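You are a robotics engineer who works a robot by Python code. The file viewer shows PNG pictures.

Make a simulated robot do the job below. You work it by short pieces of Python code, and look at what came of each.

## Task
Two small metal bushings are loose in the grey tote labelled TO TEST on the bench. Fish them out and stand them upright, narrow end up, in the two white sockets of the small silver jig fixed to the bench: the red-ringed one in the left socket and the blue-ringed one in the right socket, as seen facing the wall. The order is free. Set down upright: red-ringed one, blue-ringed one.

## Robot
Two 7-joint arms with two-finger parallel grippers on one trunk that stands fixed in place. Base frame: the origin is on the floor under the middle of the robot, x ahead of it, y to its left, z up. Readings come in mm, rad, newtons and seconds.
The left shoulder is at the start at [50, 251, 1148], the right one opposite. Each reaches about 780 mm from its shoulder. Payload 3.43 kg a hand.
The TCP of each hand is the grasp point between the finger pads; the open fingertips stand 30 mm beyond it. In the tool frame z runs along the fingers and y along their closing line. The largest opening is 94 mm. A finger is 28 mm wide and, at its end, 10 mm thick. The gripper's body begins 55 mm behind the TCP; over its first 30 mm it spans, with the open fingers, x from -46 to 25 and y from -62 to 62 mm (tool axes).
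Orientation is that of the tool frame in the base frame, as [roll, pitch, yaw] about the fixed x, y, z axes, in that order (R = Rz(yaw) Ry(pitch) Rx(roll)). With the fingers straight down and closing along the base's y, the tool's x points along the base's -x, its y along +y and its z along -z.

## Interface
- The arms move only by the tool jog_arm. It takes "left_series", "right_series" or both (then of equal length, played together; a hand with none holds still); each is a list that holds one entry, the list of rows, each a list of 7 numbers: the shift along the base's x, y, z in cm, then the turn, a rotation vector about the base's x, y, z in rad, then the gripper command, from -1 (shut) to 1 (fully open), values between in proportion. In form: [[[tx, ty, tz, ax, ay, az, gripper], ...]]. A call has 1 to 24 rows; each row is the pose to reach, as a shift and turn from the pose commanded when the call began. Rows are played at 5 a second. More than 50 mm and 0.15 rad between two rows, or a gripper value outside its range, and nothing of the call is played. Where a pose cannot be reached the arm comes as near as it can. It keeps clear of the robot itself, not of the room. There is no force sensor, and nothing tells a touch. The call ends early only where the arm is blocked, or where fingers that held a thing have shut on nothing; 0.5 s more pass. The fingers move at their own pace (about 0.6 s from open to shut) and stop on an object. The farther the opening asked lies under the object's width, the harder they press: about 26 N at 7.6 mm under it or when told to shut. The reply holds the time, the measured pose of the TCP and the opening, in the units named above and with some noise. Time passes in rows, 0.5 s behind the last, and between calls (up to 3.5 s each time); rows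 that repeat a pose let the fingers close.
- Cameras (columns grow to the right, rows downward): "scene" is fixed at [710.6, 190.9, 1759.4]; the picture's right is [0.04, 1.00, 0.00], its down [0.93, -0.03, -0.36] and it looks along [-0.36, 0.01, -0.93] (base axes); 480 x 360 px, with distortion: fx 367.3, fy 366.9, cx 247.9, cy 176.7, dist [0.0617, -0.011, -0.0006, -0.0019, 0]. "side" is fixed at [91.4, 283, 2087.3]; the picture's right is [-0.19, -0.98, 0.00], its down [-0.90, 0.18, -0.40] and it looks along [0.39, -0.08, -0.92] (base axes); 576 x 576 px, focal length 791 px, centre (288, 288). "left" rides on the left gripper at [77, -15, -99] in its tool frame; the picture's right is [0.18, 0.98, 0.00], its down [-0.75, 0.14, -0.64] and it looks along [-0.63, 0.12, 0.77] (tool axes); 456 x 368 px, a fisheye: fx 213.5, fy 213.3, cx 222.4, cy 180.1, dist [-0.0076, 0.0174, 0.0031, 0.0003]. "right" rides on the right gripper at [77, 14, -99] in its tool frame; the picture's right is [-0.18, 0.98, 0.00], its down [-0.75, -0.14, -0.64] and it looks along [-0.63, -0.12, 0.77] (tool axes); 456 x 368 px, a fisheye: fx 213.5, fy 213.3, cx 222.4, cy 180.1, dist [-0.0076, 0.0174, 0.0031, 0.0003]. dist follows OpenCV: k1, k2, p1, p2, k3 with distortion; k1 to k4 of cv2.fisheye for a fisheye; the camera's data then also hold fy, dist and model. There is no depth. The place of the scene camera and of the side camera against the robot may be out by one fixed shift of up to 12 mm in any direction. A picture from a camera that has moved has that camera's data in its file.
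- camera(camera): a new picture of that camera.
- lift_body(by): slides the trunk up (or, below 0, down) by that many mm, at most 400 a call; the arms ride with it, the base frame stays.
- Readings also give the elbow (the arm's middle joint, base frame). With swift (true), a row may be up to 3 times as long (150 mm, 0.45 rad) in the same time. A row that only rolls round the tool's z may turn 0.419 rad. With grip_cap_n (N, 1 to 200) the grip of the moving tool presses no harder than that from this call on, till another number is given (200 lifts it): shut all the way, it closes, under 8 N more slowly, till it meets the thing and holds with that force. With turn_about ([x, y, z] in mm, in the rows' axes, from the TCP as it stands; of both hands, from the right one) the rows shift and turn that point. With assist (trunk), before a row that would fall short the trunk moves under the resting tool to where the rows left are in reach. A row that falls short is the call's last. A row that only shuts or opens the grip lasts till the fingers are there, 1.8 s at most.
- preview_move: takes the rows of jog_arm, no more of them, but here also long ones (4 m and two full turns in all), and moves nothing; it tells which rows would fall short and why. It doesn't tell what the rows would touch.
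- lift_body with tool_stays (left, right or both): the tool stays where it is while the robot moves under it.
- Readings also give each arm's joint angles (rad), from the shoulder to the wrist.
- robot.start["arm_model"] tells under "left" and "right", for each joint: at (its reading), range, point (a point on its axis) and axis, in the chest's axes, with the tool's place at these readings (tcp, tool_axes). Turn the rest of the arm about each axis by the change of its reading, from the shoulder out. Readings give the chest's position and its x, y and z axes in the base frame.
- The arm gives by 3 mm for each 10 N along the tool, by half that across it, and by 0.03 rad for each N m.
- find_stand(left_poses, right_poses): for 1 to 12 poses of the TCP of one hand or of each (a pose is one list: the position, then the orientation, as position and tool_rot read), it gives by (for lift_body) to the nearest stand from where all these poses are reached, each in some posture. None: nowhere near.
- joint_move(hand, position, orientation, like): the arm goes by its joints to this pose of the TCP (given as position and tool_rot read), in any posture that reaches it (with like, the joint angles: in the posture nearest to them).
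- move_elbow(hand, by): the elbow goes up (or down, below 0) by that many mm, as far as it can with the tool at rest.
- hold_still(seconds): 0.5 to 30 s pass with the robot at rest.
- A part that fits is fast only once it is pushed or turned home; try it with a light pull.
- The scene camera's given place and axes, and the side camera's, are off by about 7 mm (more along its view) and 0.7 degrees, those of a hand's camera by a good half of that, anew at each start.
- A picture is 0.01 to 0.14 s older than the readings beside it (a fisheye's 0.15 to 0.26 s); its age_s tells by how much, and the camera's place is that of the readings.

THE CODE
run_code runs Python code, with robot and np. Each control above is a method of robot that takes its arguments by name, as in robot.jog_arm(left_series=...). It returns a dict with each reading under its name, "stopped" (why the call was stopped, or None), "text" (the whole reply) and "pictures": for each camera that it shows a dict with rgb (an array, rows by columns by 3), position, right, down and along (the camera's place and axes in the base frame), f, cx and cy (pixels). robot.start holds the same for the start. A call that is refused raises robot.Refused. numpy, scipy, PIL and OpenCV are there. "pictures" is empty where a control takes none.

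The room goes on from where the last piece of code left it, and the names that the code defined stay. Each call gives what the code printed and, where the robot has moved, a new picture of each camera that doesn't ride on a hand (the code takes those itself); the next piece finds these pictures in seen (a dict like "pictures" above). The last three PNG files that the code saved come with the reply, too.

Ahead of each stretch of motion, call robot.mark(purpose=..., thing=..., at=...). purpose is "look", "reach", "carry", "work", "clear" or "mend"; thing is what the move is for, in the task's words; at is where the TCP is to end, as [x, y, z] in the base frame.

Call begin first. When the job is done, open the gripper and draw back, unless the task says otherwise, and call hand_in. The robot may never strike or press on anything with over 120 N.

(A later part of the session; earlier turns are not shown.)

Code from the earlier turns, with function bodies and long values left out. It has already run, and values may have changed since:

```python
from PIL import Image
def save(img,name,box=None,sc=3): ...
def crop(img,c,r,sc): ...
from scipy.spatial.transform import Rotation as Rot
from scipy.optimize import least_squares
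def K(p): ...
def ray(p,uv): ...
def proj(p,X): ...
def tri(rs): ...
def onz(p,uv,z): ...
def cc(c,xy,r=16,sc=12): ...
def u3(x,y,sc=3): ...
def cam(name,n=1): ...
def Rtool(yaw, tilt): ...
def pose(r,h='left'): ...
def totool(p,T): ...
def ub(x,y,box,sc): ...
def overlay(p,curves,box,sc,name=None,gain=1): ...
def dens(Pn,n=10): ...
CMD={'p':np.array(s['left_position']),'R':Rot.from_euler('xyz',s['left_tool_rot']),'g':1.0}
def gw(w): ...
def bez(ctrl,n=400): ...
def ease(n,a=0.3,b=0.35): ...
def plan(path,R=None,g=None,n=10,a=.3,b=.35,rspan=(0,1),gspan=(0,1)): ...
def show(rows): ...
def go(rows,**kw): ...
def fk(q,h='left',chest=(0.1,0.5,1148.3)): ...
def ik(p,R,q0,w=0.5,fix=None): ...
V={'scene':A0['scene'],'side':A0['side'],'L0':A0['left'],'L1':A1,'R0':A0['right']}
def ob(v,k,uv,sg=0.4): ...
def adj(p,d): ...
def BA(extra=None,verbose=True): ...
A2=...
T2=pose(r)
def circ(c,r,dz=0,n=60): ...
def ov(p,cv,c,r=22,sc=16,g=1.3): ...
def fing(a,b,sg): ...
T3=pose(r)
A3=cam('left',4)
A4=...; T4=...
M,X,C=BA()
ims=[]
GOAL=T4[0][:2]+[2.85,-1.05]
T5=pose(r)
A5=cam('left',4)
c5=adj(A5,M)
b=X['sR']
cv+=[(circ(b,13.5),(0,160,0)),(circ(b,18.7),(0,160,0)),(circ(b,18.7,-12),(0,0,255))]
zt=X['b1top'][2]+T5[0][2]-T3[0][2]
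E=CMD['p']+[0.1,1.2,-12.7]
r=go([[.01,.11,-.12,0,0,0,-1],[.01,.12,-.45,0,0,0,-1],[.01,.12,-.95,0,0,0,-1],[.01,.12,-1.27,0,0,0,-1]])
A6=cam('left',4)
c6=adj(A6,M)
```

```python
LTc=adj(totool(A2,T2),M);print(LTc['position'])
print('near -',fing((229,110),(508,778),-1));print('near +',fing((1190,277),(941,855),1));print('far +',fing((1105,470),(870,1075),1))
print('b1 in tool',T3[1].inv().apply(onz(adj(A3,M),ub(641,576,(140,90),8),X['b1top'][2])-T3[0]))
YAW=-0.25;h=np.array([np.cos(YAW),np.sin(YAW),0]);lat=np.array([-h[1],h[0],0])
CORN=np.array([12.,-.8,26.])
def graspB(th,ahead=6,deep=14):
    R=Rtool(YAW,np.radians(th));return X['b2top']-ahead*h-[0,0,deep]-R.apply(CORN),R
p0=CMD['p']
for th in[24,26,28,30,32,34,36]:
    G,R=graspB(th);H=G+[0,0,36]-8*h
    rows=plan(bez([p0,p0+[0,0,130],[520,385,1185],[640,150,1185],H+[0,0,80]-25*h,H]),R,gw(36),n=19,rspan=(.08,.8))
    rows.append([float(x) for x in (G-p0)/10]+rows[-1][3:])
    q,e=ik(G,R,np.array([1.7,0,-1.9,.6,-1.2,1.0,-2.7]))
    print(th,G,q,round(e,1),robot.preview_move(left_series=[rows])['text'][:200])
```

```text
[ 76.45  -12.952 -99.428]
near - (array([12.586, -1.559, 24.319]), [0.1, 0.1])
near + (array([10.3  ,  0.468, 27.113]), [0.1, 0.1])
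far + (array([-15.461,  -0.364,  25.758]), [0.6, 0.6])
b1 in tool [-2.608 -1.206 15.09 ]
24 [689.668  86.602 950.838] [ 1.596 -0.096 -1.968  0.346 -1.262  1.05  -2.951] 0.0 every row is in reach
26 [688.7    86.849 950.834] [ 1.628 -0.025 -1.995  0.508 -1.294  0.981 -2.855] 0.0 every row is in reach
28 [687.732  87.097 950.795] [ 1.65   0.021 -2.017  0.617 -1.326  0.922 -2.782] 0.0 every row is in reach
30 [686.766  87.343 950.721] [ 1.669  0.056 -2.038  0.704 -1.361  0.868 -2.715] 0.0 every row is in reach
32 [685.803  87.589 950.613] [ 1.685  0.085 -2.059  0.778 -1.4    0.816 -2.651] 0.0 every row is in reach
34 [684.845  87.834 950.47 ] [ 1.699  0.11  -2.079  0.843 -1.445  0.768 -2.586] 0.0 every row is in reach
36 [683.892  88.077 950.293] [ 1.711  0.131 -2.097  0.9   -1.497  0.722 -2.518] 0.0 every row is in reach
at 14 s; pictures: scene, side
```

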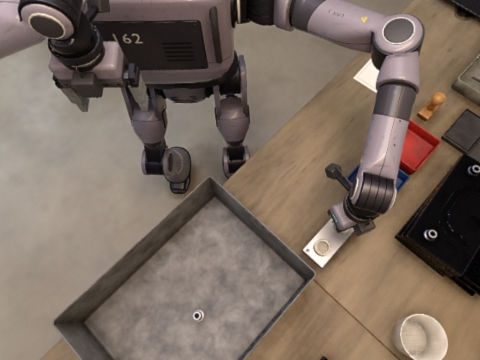

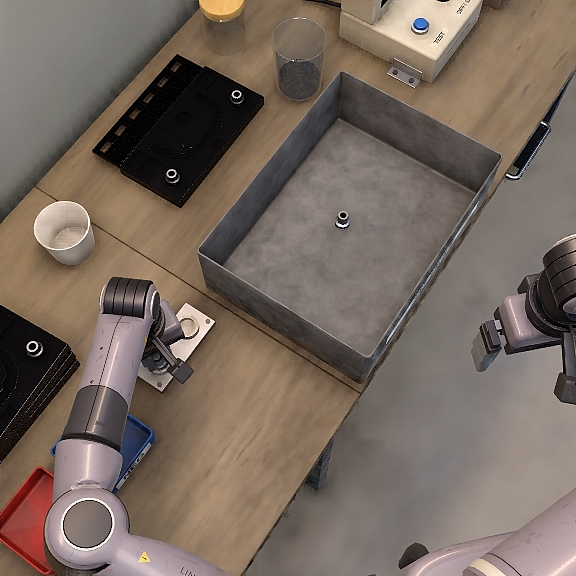

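```python
YAW=-0.22;h=np.array([np.cos(YAW),np.sin(YAW),0]);lat=np.array([-h[1],h[0],0])
G,RB=graspB(27,6.5,13.5);H=G+[0,0,36]-8*h
HP=np.array([[x,y,30] for x in(-14,14) for y in(-30,30)]+[[x,y,-55] for x in(-46,25) for y in(-62,0,62)]+[[x,y,z] for x in(60,105) for y in(-40,10) for z in(-80,-125)]+[[45,0,-190],[0,0,45]])
def clear(rows):
    w=999
    a=np.vstack([np.zeros(7),rows])
    for rr in dens(a,5):
        W=(Rot.from_rotvec(rr[3:6])*CMD['R']).apply(HP)+CMD['p']+rr[:3]*10
        for dw in((W[:,0]-W[:,1]-306)/1.414,(W[:,0]+W[:,1]-536)/1.414,(W[:,0]+W[:,1]-952)/1.414):
            off=np.maximum(0,(306-W[:,0]+W[:,1])/1.414) if dw[0]!=(W[0,0]-W[0,1]-306)/1.414 else 0
            w=min(w,np.sqrt(dw**2+off**2+np.maximum(0,W[:,2]-1030)**2).min())
    return w
g0=CMD['g'];CMD['g']=gw(36)
rows=plan(bez([p0,p0+[0,0,130],[510,395,1175],[610,160,1175],H+[0,0,80]-35*h,H]),RB,gw(36),n=17,a=.25,b=.3,rspan=(.1,.85))
CMD['g']=g0
show(rows);cl=clear(rows);print('clearance',cl)
t=robot.preview_move(left_series=[rows])['text'];print(t)
if t.startswith('every row') and cl>30:
    robot.mark(purpose='clear',thing='red-ringed bushing',at=[float(x) for x in p0])
    r=go([[0,0,0,0,0,0,gw(36)]])
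    A7=cam('left',2);save(A7['rgb'],'c.png',box=(140,80,300,200),sc=6)
    if r['left_grip_width']>32:
        robot.mark(purpose='reach',thing='blue-ringed bushing',at=[float(x) for x in H])
        r=go(rows);T8=pose(r)
        A8=cam('left',4);save(A8['rgb'],'a.png',sc=2);save(A8['rgb'],'b.png',box=(140,60,300,180),sc=9)
```

```text
[[ 506.1    414.     967.8      7.5      0.      -0.      -0.      -0.234]
 [ 506.2    413.5    988.9     21.2      0.      -0.      -0.      -0.234]
 [ 507.3    410.4   1020.8     32.       0.      -0.007   -0.008   -0.234]
 [ 511.     400.4   1057.7     38.4      0.003   -0.052   -0.061   -0.234]
 [ 519.2    379.8   1091.      40.       0.006   -0.098   -0.115   -0.234]
 [ 531.6    349.9   1114.6     40.1      0.009   -0.145   -0.17    -0.234]
 [ 546.6    315.    1127.8     40.1      0.012   -0.192   -0.225   -0.234]
 [ 562.7    278.5   1132.4     40.2      0.016   -0.238   -0.28    -0.234]
 [ 579.4    242.    1130.      40.2      0.019   -0.285   -0.335   -0.234]
 [ 596.3    206.5   1121.4     40.2      0.022   -0.332   -0.389   -0.234]
 [ 613.3    173.    1107.      40.2      0.025   -0.379   -0.444   -0.234]
 [ 630.1    142.7   1086.6     40.2      0.028   -0.425   -0.499   -0.234]
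 [ 646.2    117.7   1060.9     39.3      0.031   -0.471   -0.553   -0.234]
 [ 660.1    100.9   1033.2     35.2      0.031   -0.477   -0.559   -0.234]
 [ 670.7     92.3   1009.      27.8      0.031   -0.477   -0.559   -0.234]
 [ 677.5     89.3    992.9     17.8      0.031   -0.477   -0.559   -0.234]
 [ 679.8     88.6    987.3      6.       0.031   -0.477   -0.559   -0.234]]
clearance 54.32422314555889
every row is in reach
time_s: 15.5
left_position: [506.7, 413.6, 959.0]
left_tool_rot: [3.139, 0.001, -2.794]
left_grip_width: 35.7
left_joint angles: [1.89, 0.953, -2.068, 1.335, -1.335, 1.391, -2.478]
left_elbow: [231.2, 485.2, 1195.6]
right_position: [339.7, -34.7, 1218.8]
right_tool_rot: [3.141, 0.001, -3.141]
right_grip_width: 94.0
right_joint angles: [2.002, 0.195, -1.183, 1.552, -1.11, 2.011, -1.595]
right_elbow: [315.6, -288.6, 1276.7]
left joints allow a turn about the tool's z of: [0.524, -5.585]
trunk travel left (down, up): [-363.0, 69.0]
chest position: [-0.9, -0.2, 1147.2]
chest axes: [[1.0, 0.0, 0.0002], [0.0, 1.0, 0.0001], [-0.0002, -0.0001, 1.0]]
stopped None cmd [506.05 414.05 960.3 ] [-3.142  0.    -2.792]
time_s: 19.3
left_position: [680.1, 87.9, 985.9]
left_tool_rot: [-3.138, 0.471, 2.925]
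left_grip_width: 35.7
left_joint angles: [1.695, 0.063, -1.895, 0.686, -1.433, 1.035, -2.712]
left_elbow: [346.8, 251.4, 1178.1]
right_position: [338.8, -34.5, 1219.3]
right_tool_rot: [3.141, 0.001, -3.141]
right_grip_width: 94.0
right_joint angles: [2.002, 0.195, -1.183, 1.552, -1.11, 2.011, -1.595]
right_elbow: [315.6, -288.6, 1276.7]
left joints allow a turn about the tool's z of: [0.175, -5.76]
trunk travel left (down, up): [-363.0, 69.0]
chest position: [-0.6, 0.8, 1146.7]
chest axes: [[1.0, 0.0, 0.0], [0.0, 1.0, 0.0], [0.0, 0.0, 1.0]]
stopped None cmd [679.848  88.626 987.319] [3.142 0.471 2.922]
at 19 s; pictures: scene, side, c.png, a.png, b.png
```

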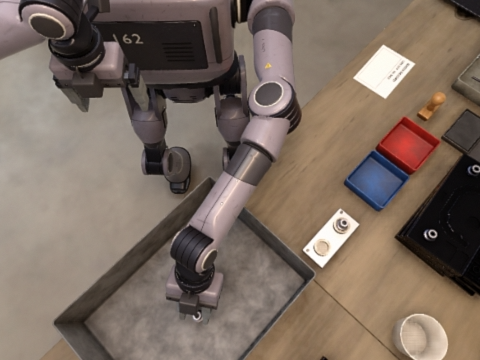

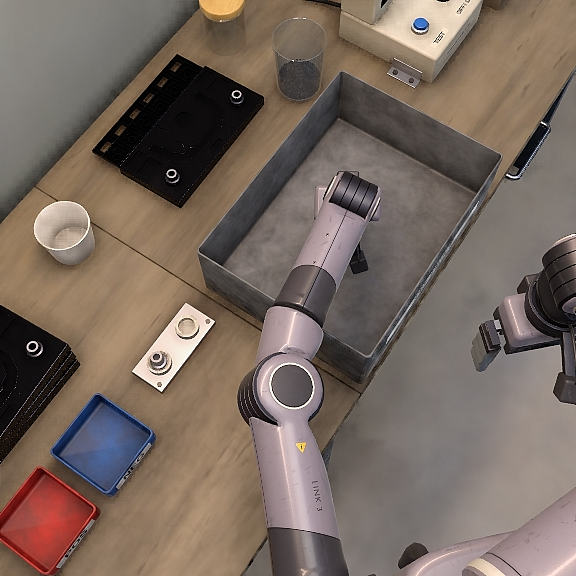

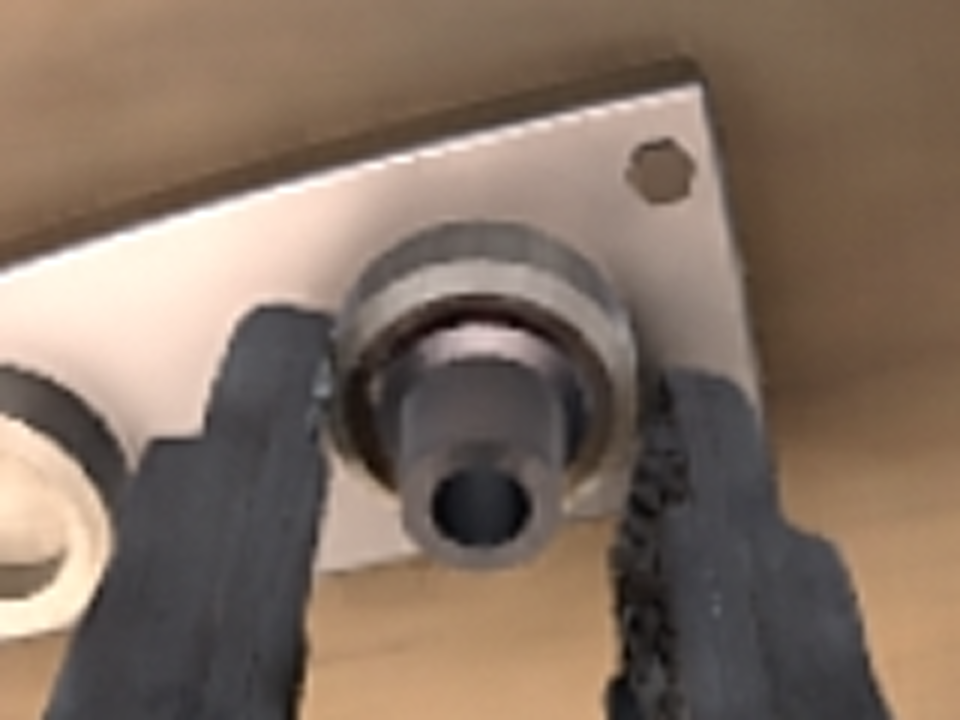

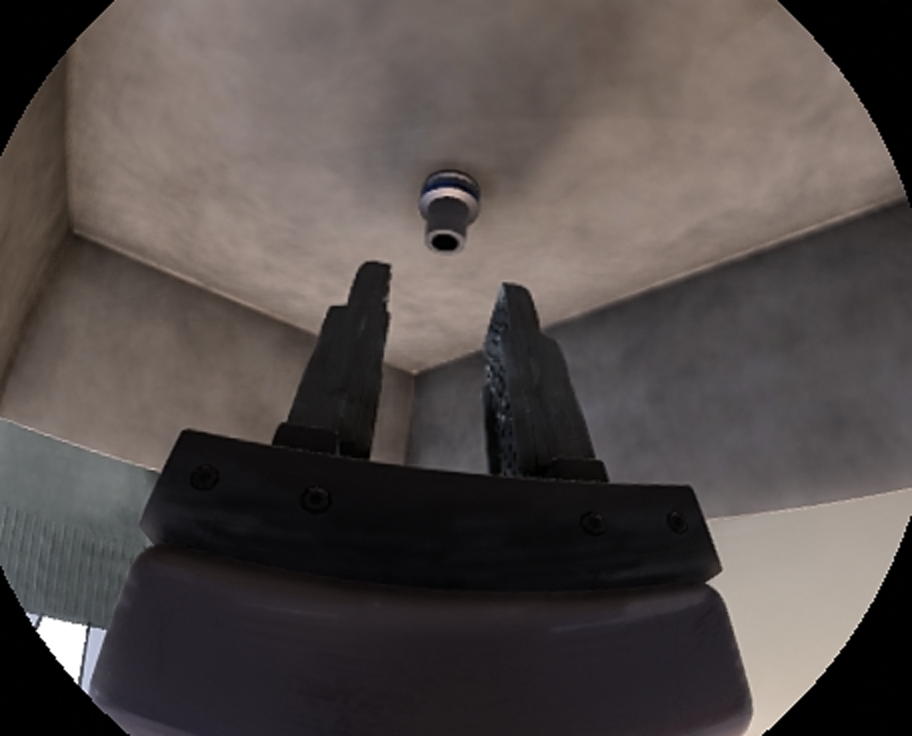

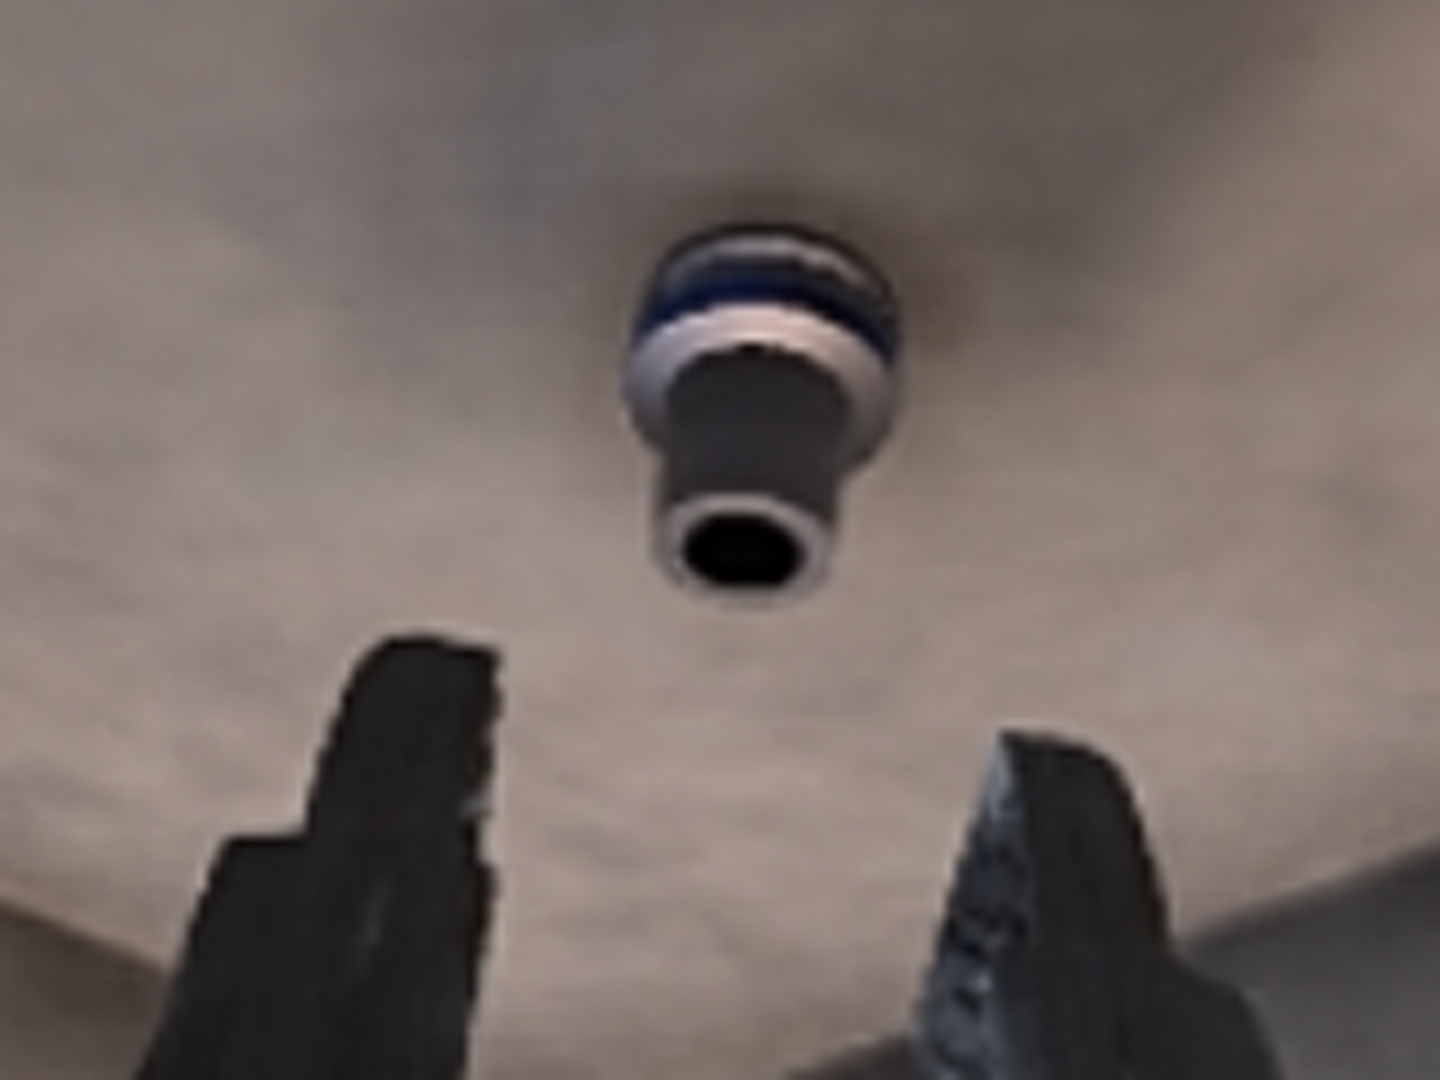

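```python
V['L8']=A8
print('before',onz(adj(A8,M),ub(744,550,(140,60),9),X['b2top'][2]),X['b2top'])
ob('L8','b2top',ub(744,550,(140,60),9),.25)
M,X,C=BA()
LTc=adj(totool(A2,T2),M)
n1=fing((229,110),(508,778),-1)[0];n2=fing((1190,277),(941,855),1)[0];print(n1,n2)
b1t=T3[1].inv().apply(onz(adj(A3,M),ub(641,576,(140,90),8),X['b1top'][2])-T3[0]);print(b1t)
CORN=(n1+n2)/2;CORN[1]=b1t[1]
b=X['b2top']
cv=[(circ(b,5),(0,255,0)),(circ(b,7.5),(0,255,0)),(circ(b,8,-18),(255,255,0)),(circ(b,12.3,-18),(0,255,255)),(circ(b,12.3,-28),(255,0,255))]
Image.fromarray(ov(C['L8'],cv,b-[0,0,14],30,14)).save('b.png')
cw=T8[1].apply(CORN)+T8[0];d=onz(adj(A8,M),ub(744,550,(140,60),9),b[2])-cw
print('bushing top from the corner: ahead, left, up',d@h,d@lat,d[2])
```

```text
before [691.608  84.202 936.205] [694.908  84.438 936.205]
cost 76.87050978069325 91
mount [ 3.173 -0.426  2.612  3.172 -4.593 -2.137] [1.823 1.851 1.357 2.192 1.974 2.29 ]
scene [  0.11   -1.035  -1.067   2.161  -3.051 -10.14 ]
side [-1.819 -1.853 11.379 -2.147 -7.219  4.839]
L0 [ 0.272  0.154 -0.03  -1.035  2.141  0.639]
L1 [-0.409 -0.411  0.078  1.809 -2.895 -1.747]
R0 [ 0.014  0.219  0.309 -0.319 -0.421  0.372]
L2 [-0.075  0.171  0.039 -0.427 -0.178 -0.044]
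L4 [ 0.104 -0.119 -0.098  0.413  0.095  0.84 ]
L8 [ 0.189  0.195  0.057 -0.475  0.424  0.12 ]
b1top [589.4 120.  932.9] [1.7 1.8 1.7]
b2top [695.5  84.4 932.9] [2.1 1.9 1.7]
jig1 [561.6 319.5 911.5] [1.8 1.8 1.9]
jig2 [603.  361.6 911.6] [1.9 1.8 1.9]
jig3 [504.7 459.2 911.5] [1.8 1.8 1.9]
jig4 [463.2 418.  911.5] [1.7 1.7 1.9]
lidbush [544.7 585.3 984.6] [2.2 2.4 2.9]
sL [508.4 414.6 923.7] [1.8 1.8 1.9]
sR [557.5 364.7 923.7] [1.8 1.8 1.9]
scr1 [562.7 331.4 914.1] [1.8 1.8 2. ]
scr2 [474.8 419.3 914.2] [1.7 1.8 2.2]
toteA [ 420.4  116.2 1026.8] [1.6 1.8 2.5]
toteB [ 630.3  323.1 1026.9] [2.2 2.  2.5]
toteC [ 699.4 -162.3 1026.8] [2.4 2.6 2.5]
toteCfloor [ 699.7 -149.2  913.6] [2.7 3.  4.1]
res L1 jig2 [-0.891 -0.11 ]
res L1 toteCfloor [0.678 2.948]
[12.058 -1.046 26.573] [ 9.734  0.98  29.343]
[-3.883 -0.595 18.371]
bushing top from the corner: ahead, left, up 12.432050918482787 0.2749597120055161 -23.16378502218538
at 19 s; pictures: b.png
```

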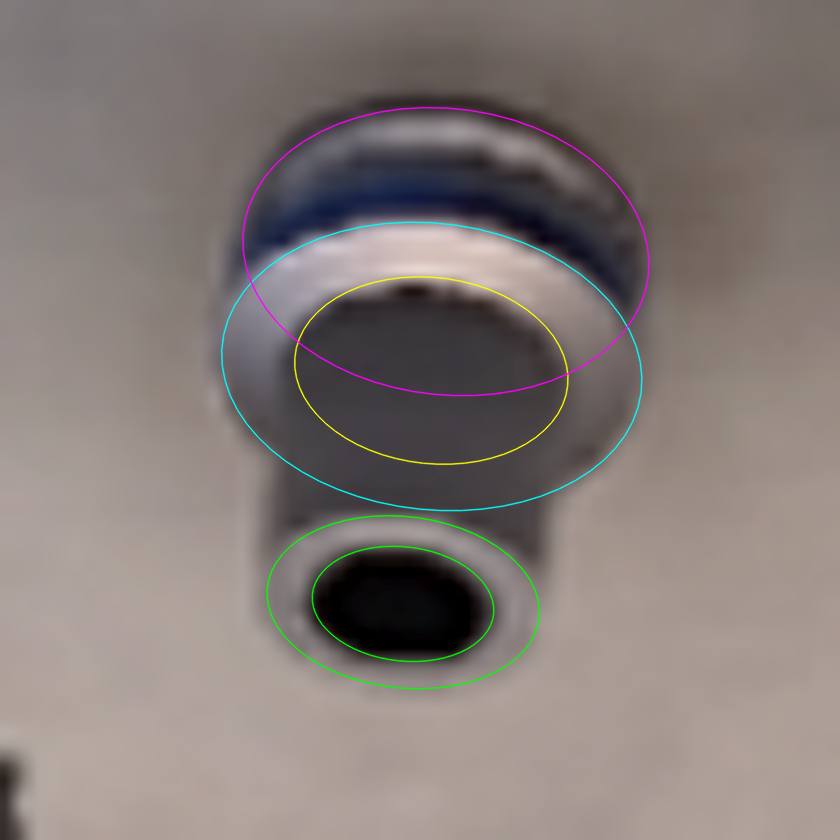

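```python
E=CMD['p']+6.3*h+0.3*lat+[0,0,-36.7]
rows=plan(bez([CMD['p'],E+[0,0,14],E]),None,gw(30),n=4)
rows.append(rows[-1][:6]+[-1.])
t=robot.preview_move(left_series=[rows])['text'];print(t)
if t.startswith('every row'):
    robot.mark(purpose='reach',thing='blue-ringed bushing',at=[float(x) for x in E])
    r=go(rows);T9=pose(r)
    A9=cam('left',4);c9=adj(A9,M);overlay(c9,[],(160,90,280,200),8,'a.png',1.5)
    Image.fromarray(ov(c9,cv,b-[0,0,14],32,13,1.6)).save('b.png')
```

```text
every row is in reach
time_s: 20.9
left_position: [686.9, 87.7, 950.7]
left_tool_rot: [-3.138, 0.47, 2.924]
left_grip_width: 15.8
left_joint angles: [1.618, 0.021, -1.897, 0.595, -1.443, 0.988, -2.754]
left_elbow: [350.0, 237.1, 1157.8]
right_position: [338.8, -34.5, 1219.3]
right_tool_rot: [3.141, 0.001, -3.141]
right_grip_width: 94.0
right_joint angles: [2.002, 0.195, -1.183, 1.552, -1.11, 2.011, -1.595]
right_elbow: [315.6, -288.6, 1276.7]
left joints allow a turn about the tool's z of: [0.175, -5.76]
trunk travel left (down, up): [-363.0, 69.0]
chest position: [-0.6, 0.8, 1146.7]
chest axes: [[1.0, 0.0, 0.0], [0.0, 1.0, 0.0], [0.0, 0.0, 1.0]]
stopped None cmd [686.061  87.544 950.619] [3.142 0.471 2.922]
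at 21 s; pictures: scene, side, a.png, b.png
```

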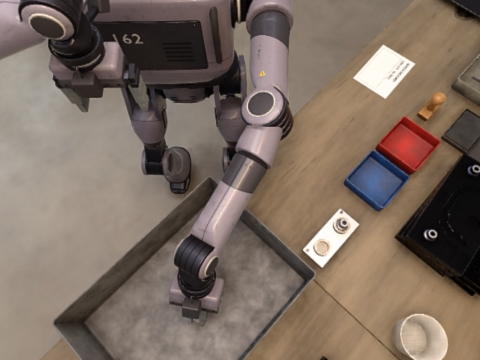

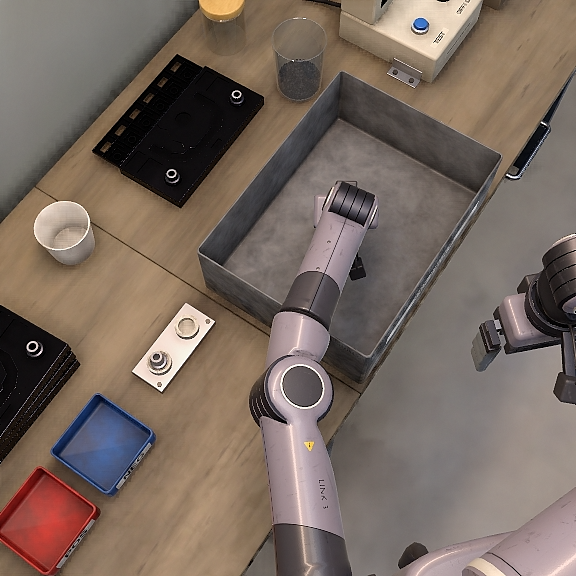

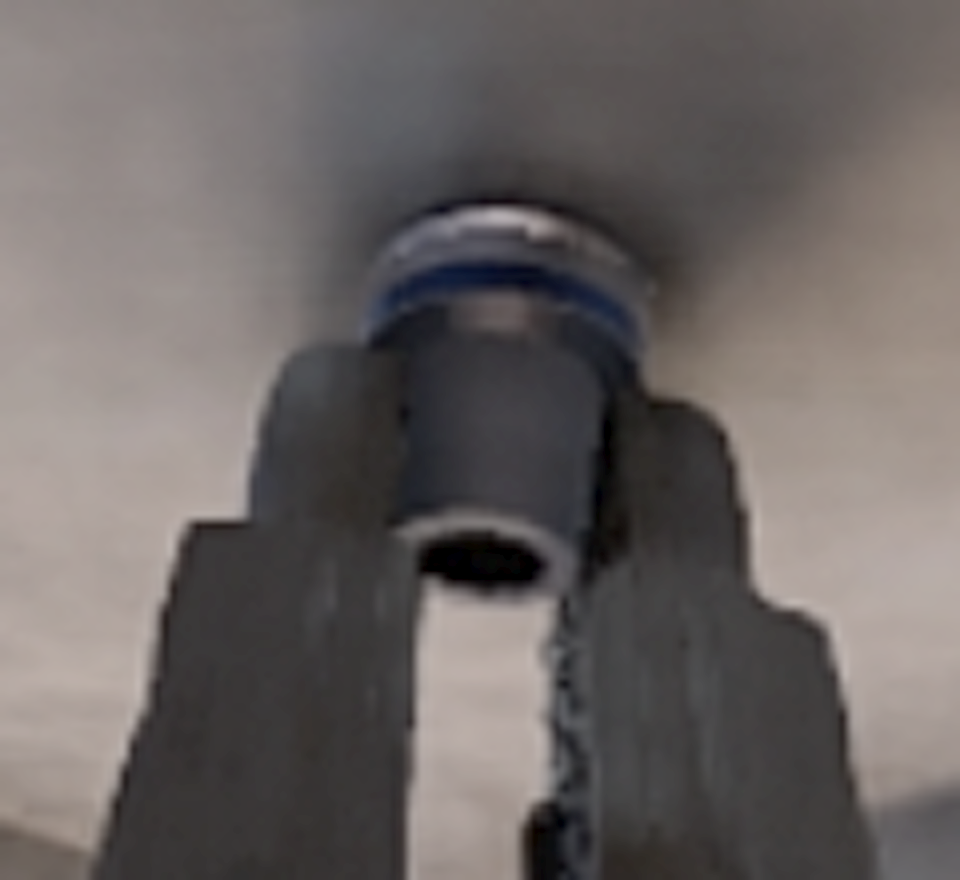

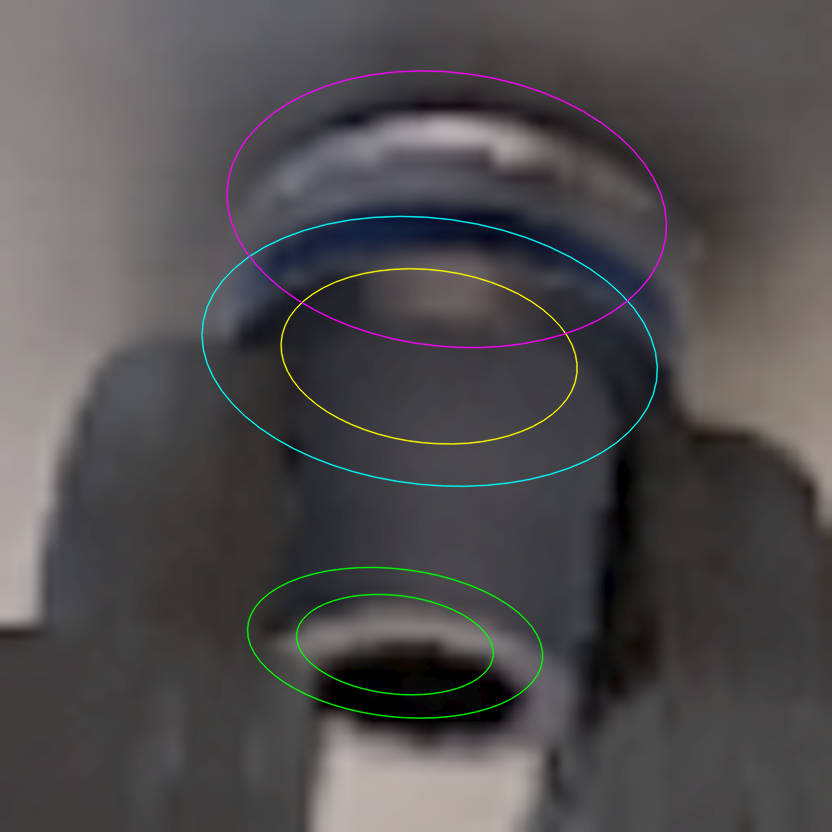

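```python
o,dd=ray(c9,ub(481,560,(160,90),8));b=X['b2top'];bt=o+dd*((b-o)@h)/(dd@h);print(bt,b)
BT2=T9[1].inv().apply(bt-T9[0]);print(BT2)
RS=Rtool(0.22,np.radians(27))
E=X['sR']-RS.apply(BT2);E[2]=984
p0=CMD['p']
rows=plan(bez([p0,p0+[-8,2,120],[625,130,1170],[545,350,1200],E+[0,0,100],E]),RS,None,n=16,a=.25,b=.3,rspan=(.1,.8))
show(rows);cl=clear(rows);print('clearance',cl)
a=dens(np.array(rows)[:,:3]*10+p0,4)+[9,0,-45];dw=(a[:,0]-a[:,1]-306)/1.414;cb=np.sqrt(dw**2+np.maximum(0,a[:,2]-1028)**2).min();print(cb)
t=robot.preview_move(left_series=[rows])['text'];print(t)
if t.startswith('every row') and cl>20 and cb>35:
    robot.mark(purpose='carry',thing='blue-ringed bushing',at=[float(x) for x in E])
    r=go(rows);T10=pose(r)
    A10=cam('left',4);save(A10['rgb'],'a.png',sc=2);c10=adj(A10,M)
    b=X['sR'];cvs=[(circ(b,13.5),(0,160,0)),(circ(b,18.7),(0,160,0)),(circ(b,18.7,-12),(0,0,255))]
    overlay(c10,cvs,(160,30,370,180),7,'b.png');overlay(c10,[],(160,90,280,200),8,'c.png',1.2)
```

```text
[695.864  85.822 935.169] [695.55   84.415 932.88 ]
[-1.132  0.166 17.994]
[[ 685.4     87.7    958.6      8.       0.      -0.       0.      -1.   ]
 [ 682.8     89.3    980.9     22.5      0.      -0.       0.      -1.   ]
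 [ 676.5     94.8   1013.4     33.6      0.      -0.       0.015   -1.   ]
 [ 665.7    107.5   1049.1     39.5      0.      -0.       0.063   -1.   ]
 [ 651.6    128.    1081.1     40.5      0.      -0.       0.112   -1.   ]
 [ 635.5    154.8   1106.8     40.5      0.      -0.       0.161   -1.   ]
 [ 618.7    186.7   1125.4     40.5      0.      -0.       0.21    -1.   ]
 [ 601.7    221.9   1136.      40.5      0.      -0.       0.259   -1.   ]
 [ 585.4    258.9   1137.7     40.5      0.      -0.       0.308   -1.   ]
 [ 570.6    295.3   1128.6     40.4      0.      -0.       0.357   -1.   ]
 [ 558.9    327.1   1106.6     40.3      0.      -0.       0.406   -1.   ]
 [ 551.9    348.8   1073.8     40.       0.      -0.       0.44    -1.   ]
 [ 549.2    358.9   1038.6     36.7      0.      -0.       0.44    -1.   ]
 [ 548.6    362.    1009.4     29.4      0.      -0.       0.44    -1.   ]
 [ 548.6    362.5    990.5     18.9      0.      -0.       0.44    -1.   ]
 [ 548.6    362.5    984.       6.5      0.      -0.       0.44    -1.   ]]
clearance 33.77650384526012
54.42207408294302
every row is in reach
time_s: 24.4
left_position: [548.5, 364.3, 984.5]
left_tool_rot: [3.14, 0.471, -2.919]
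left_grip_width: 15.8
left_joint angles: [1.99, 0.972, -2.131, 1.662, -1.747, 1.049, -2.175]
left_elbow: [218.8, 486.2, 1213.6]
right_position: [338.9, -34.5, 1219.2]
right_tool_rot: [3.141, 0.001, -3.141]
right_grip_width: 94.0
right_joint angles: [2.0, 0.197, -1.183, 1.555, -1.112, 2.009, -1.593]
right_elbow: [318.3, -287.1, 1278.9]
left joints allow a turn about the tool's z of: [0.698, -5.236]
trunk travel left (down, up): [-363.0, 69.0]
chest position: [-0.1, 0.4, 1148.3]
chest axes: [[1.0, 0.0, -0.0002], [0.0, 1.0, -0.0001], [0.0002, 0.0001, 1.0]]
stopped None cmd [548.588 362.523 984.   ] [-3.142  0.471 -2.922]
at 24 s; pictures: scene, side, a.png, b.png, c.png
```

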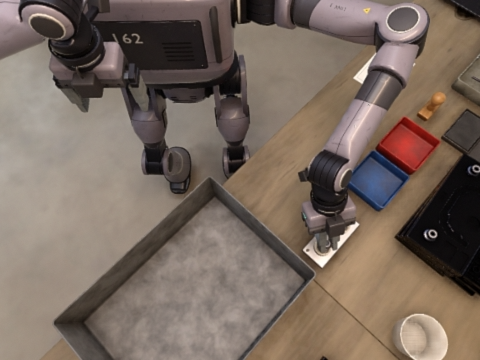

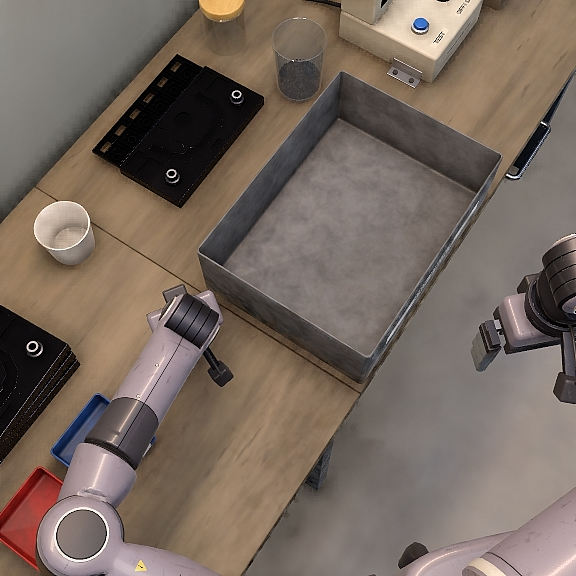

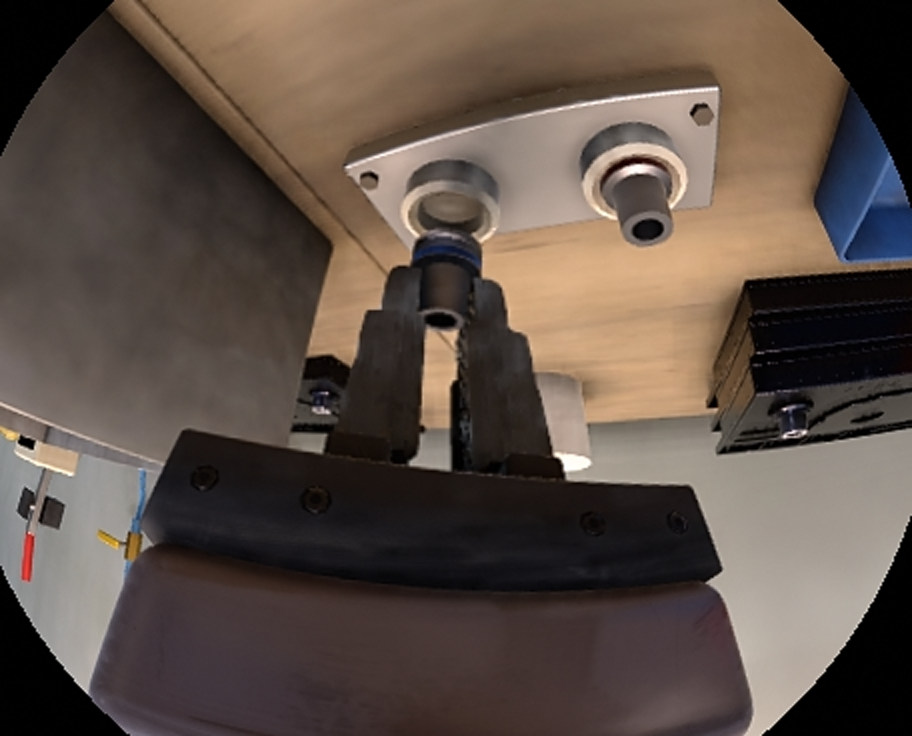

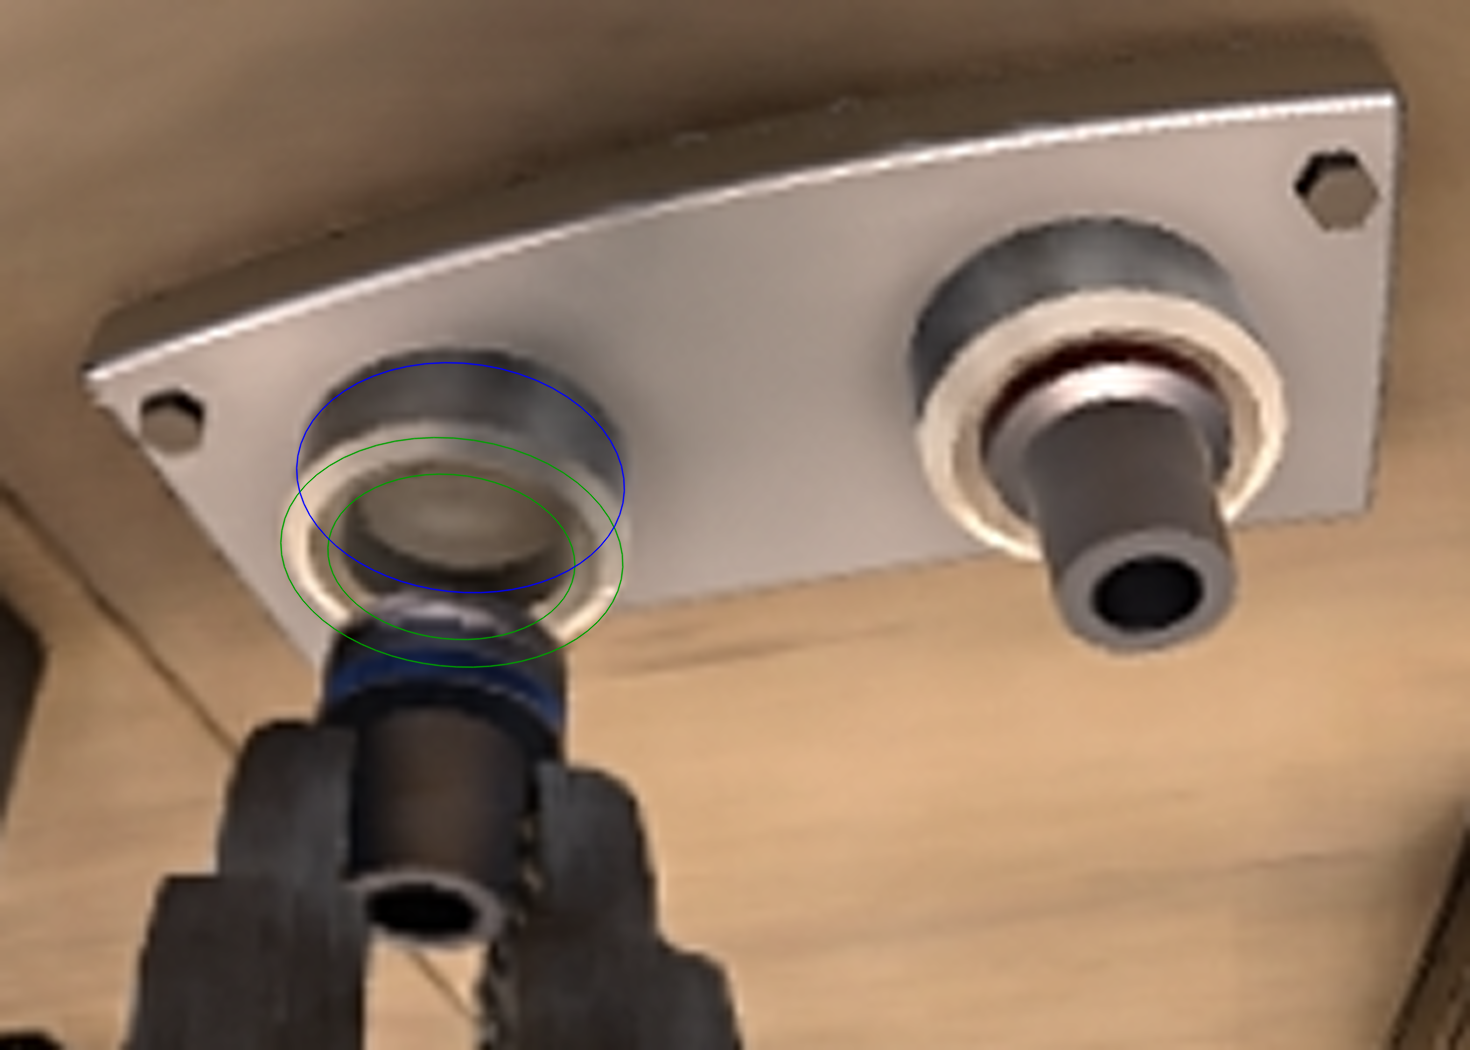

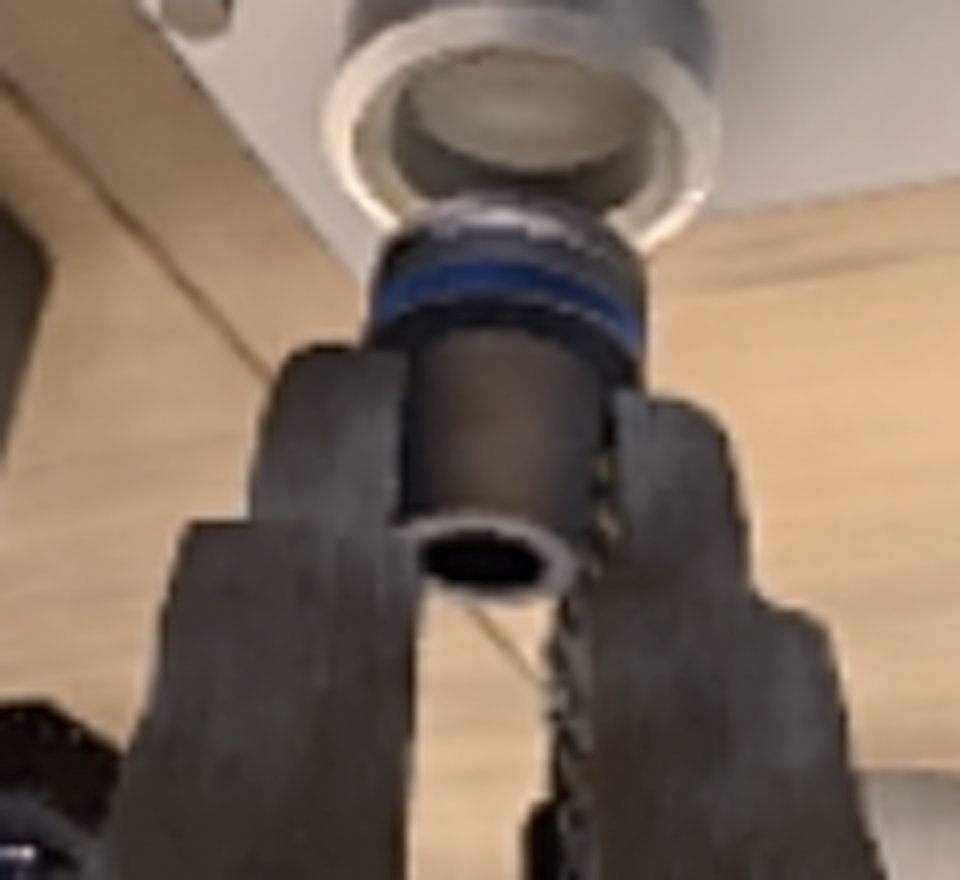

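```python
f10={'jig1':(84,378),'jig3':(1375,512),'jig4':(1402,93),'scr1':(170,427),'scr2':(1343,199),'sR':(457,537),'sL':(1103,426)}
def pnp(p,fe,box,sc):
    W=np.array([X[k] for k in fe]);uv=np.array([ub(*v,box,sc) for v in fe.values()])
    f=lambda d:np.r_[((proj(adj(p,d),W)-uv)/.5).ravel(),d/[1.5,1.5,1.5,2,2,2]]
    so=least_squares(f,np.zeros(6));print(so.x,so.fun[:-6]*.5);return adj(p,so.x)
cp=pnp(c10,f10,(160,30),7);print(cp['position']-c10['position'])
rng=np.linalg.norm(bt-c9['position'])
for cc_ in(c10,cp):
    o,dd=ray(cc_,ub(481,560,(160,90),8));bb=o+dd*rng;print(bb,X['sR']-bb)
cvb=[(circ(bb,5),(0,255,0)),(circ(bb,7.6),(0,255,0)),(circ(bb,12.4,-18),(0,255,255)),(circ(bb,12.4,-28),(255,0,255))]
Image.fromarray(ov(cp,cvb+cvs,bb-[0,0,32],55,9,1.4)).save('b.png')
o,dd=ray(cp,ub(1147,591,(160,30),7));tt=((X['sL']-o)[:2]@dd[:2])/(dd[:2]@dd[:2]);print('red top',o+tt*dd,X['sL'])
```

```text
[-0.837  2.183 -0.406 -0.798 -0.606  0.143] [-0.565 -0.565 -0.798  0.21   0.282 -0.309  0.523 -0.403 -0.479 -1.115  0.251  0.824  0.547  1.508]
[ 0.707 -0.411  2.228]
[556.979 365.481 967.873] [  0.529  -0.793 -44.131]
[557.763 365.022 970.205] [ -0.255  -0.334 -46.464]
red top [508.338 414.66  944.812] [508.356 414.647 923.746]
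at 24 s; pictures: b.png
```

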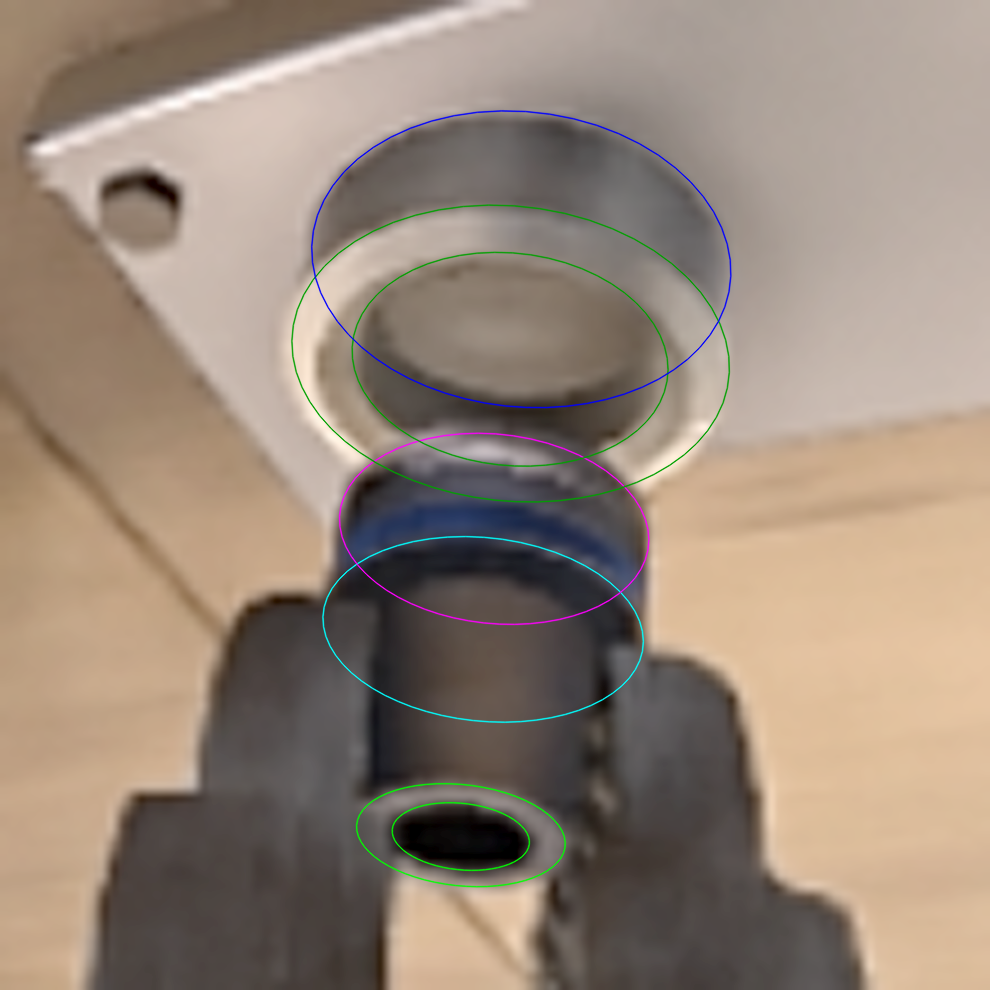

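```python
E=CMD['p']+[-0.2,0,-24.6]
robot.mark(purpose='carry',thing='blue-ringed bushing',at=[float(x) for x in E])
r=go(plan(bez([CMD['p'],E]),n=6,a=.2,b=.7));T11=pose(r)
A11=cam('left',4);c11=adj(A11,M)
overlay(c11,cvs,(160,30,390,180),6,'b.png',1.2);overlay(c11,[],(160,90,280,200),8,'c.png',1.3);
```

```text
time_s: 25.9
left_position: [548.0, 362.2, 970.5]
left_tool_rot: [-3.138, 0.484, -2.918]
left_grip_width: 15.8
left_joint angles: [1.953, 0.97, -2.136, 1.667, -1.791, 1.012, -2.142]
left_elbow: [219.6, 487.0, 1205.1]
right_position: [336.8, -34.9, 1218.8]
right_tool_rot: [3.14, 0.002, -3.141]
right_grip_width: 94.0
right_joint angles: [1.998, 0.197, -1.183, 1.557, -1.112, 2.009, -1.593]
right_elbow: [318.3, -287.1, 1278.9]
left joints allow a turn about the tool's z of: [0.873, -5.236]
trunk travel left (down, up): [-363.0, 69.0]
chest position: [-1.7, 0.6, 1149.6]
chest axes: [[1.0, 0.0, 0.002], [0.0, 1.0, 0.0007], [-0.002, -0.0007, 1.0]]
stopped None cmd [548.388 362.523 959.4  ] [-3.142  0.471 -2.922]
at 26 s; pictures: scene, side, b.png, c.png
```

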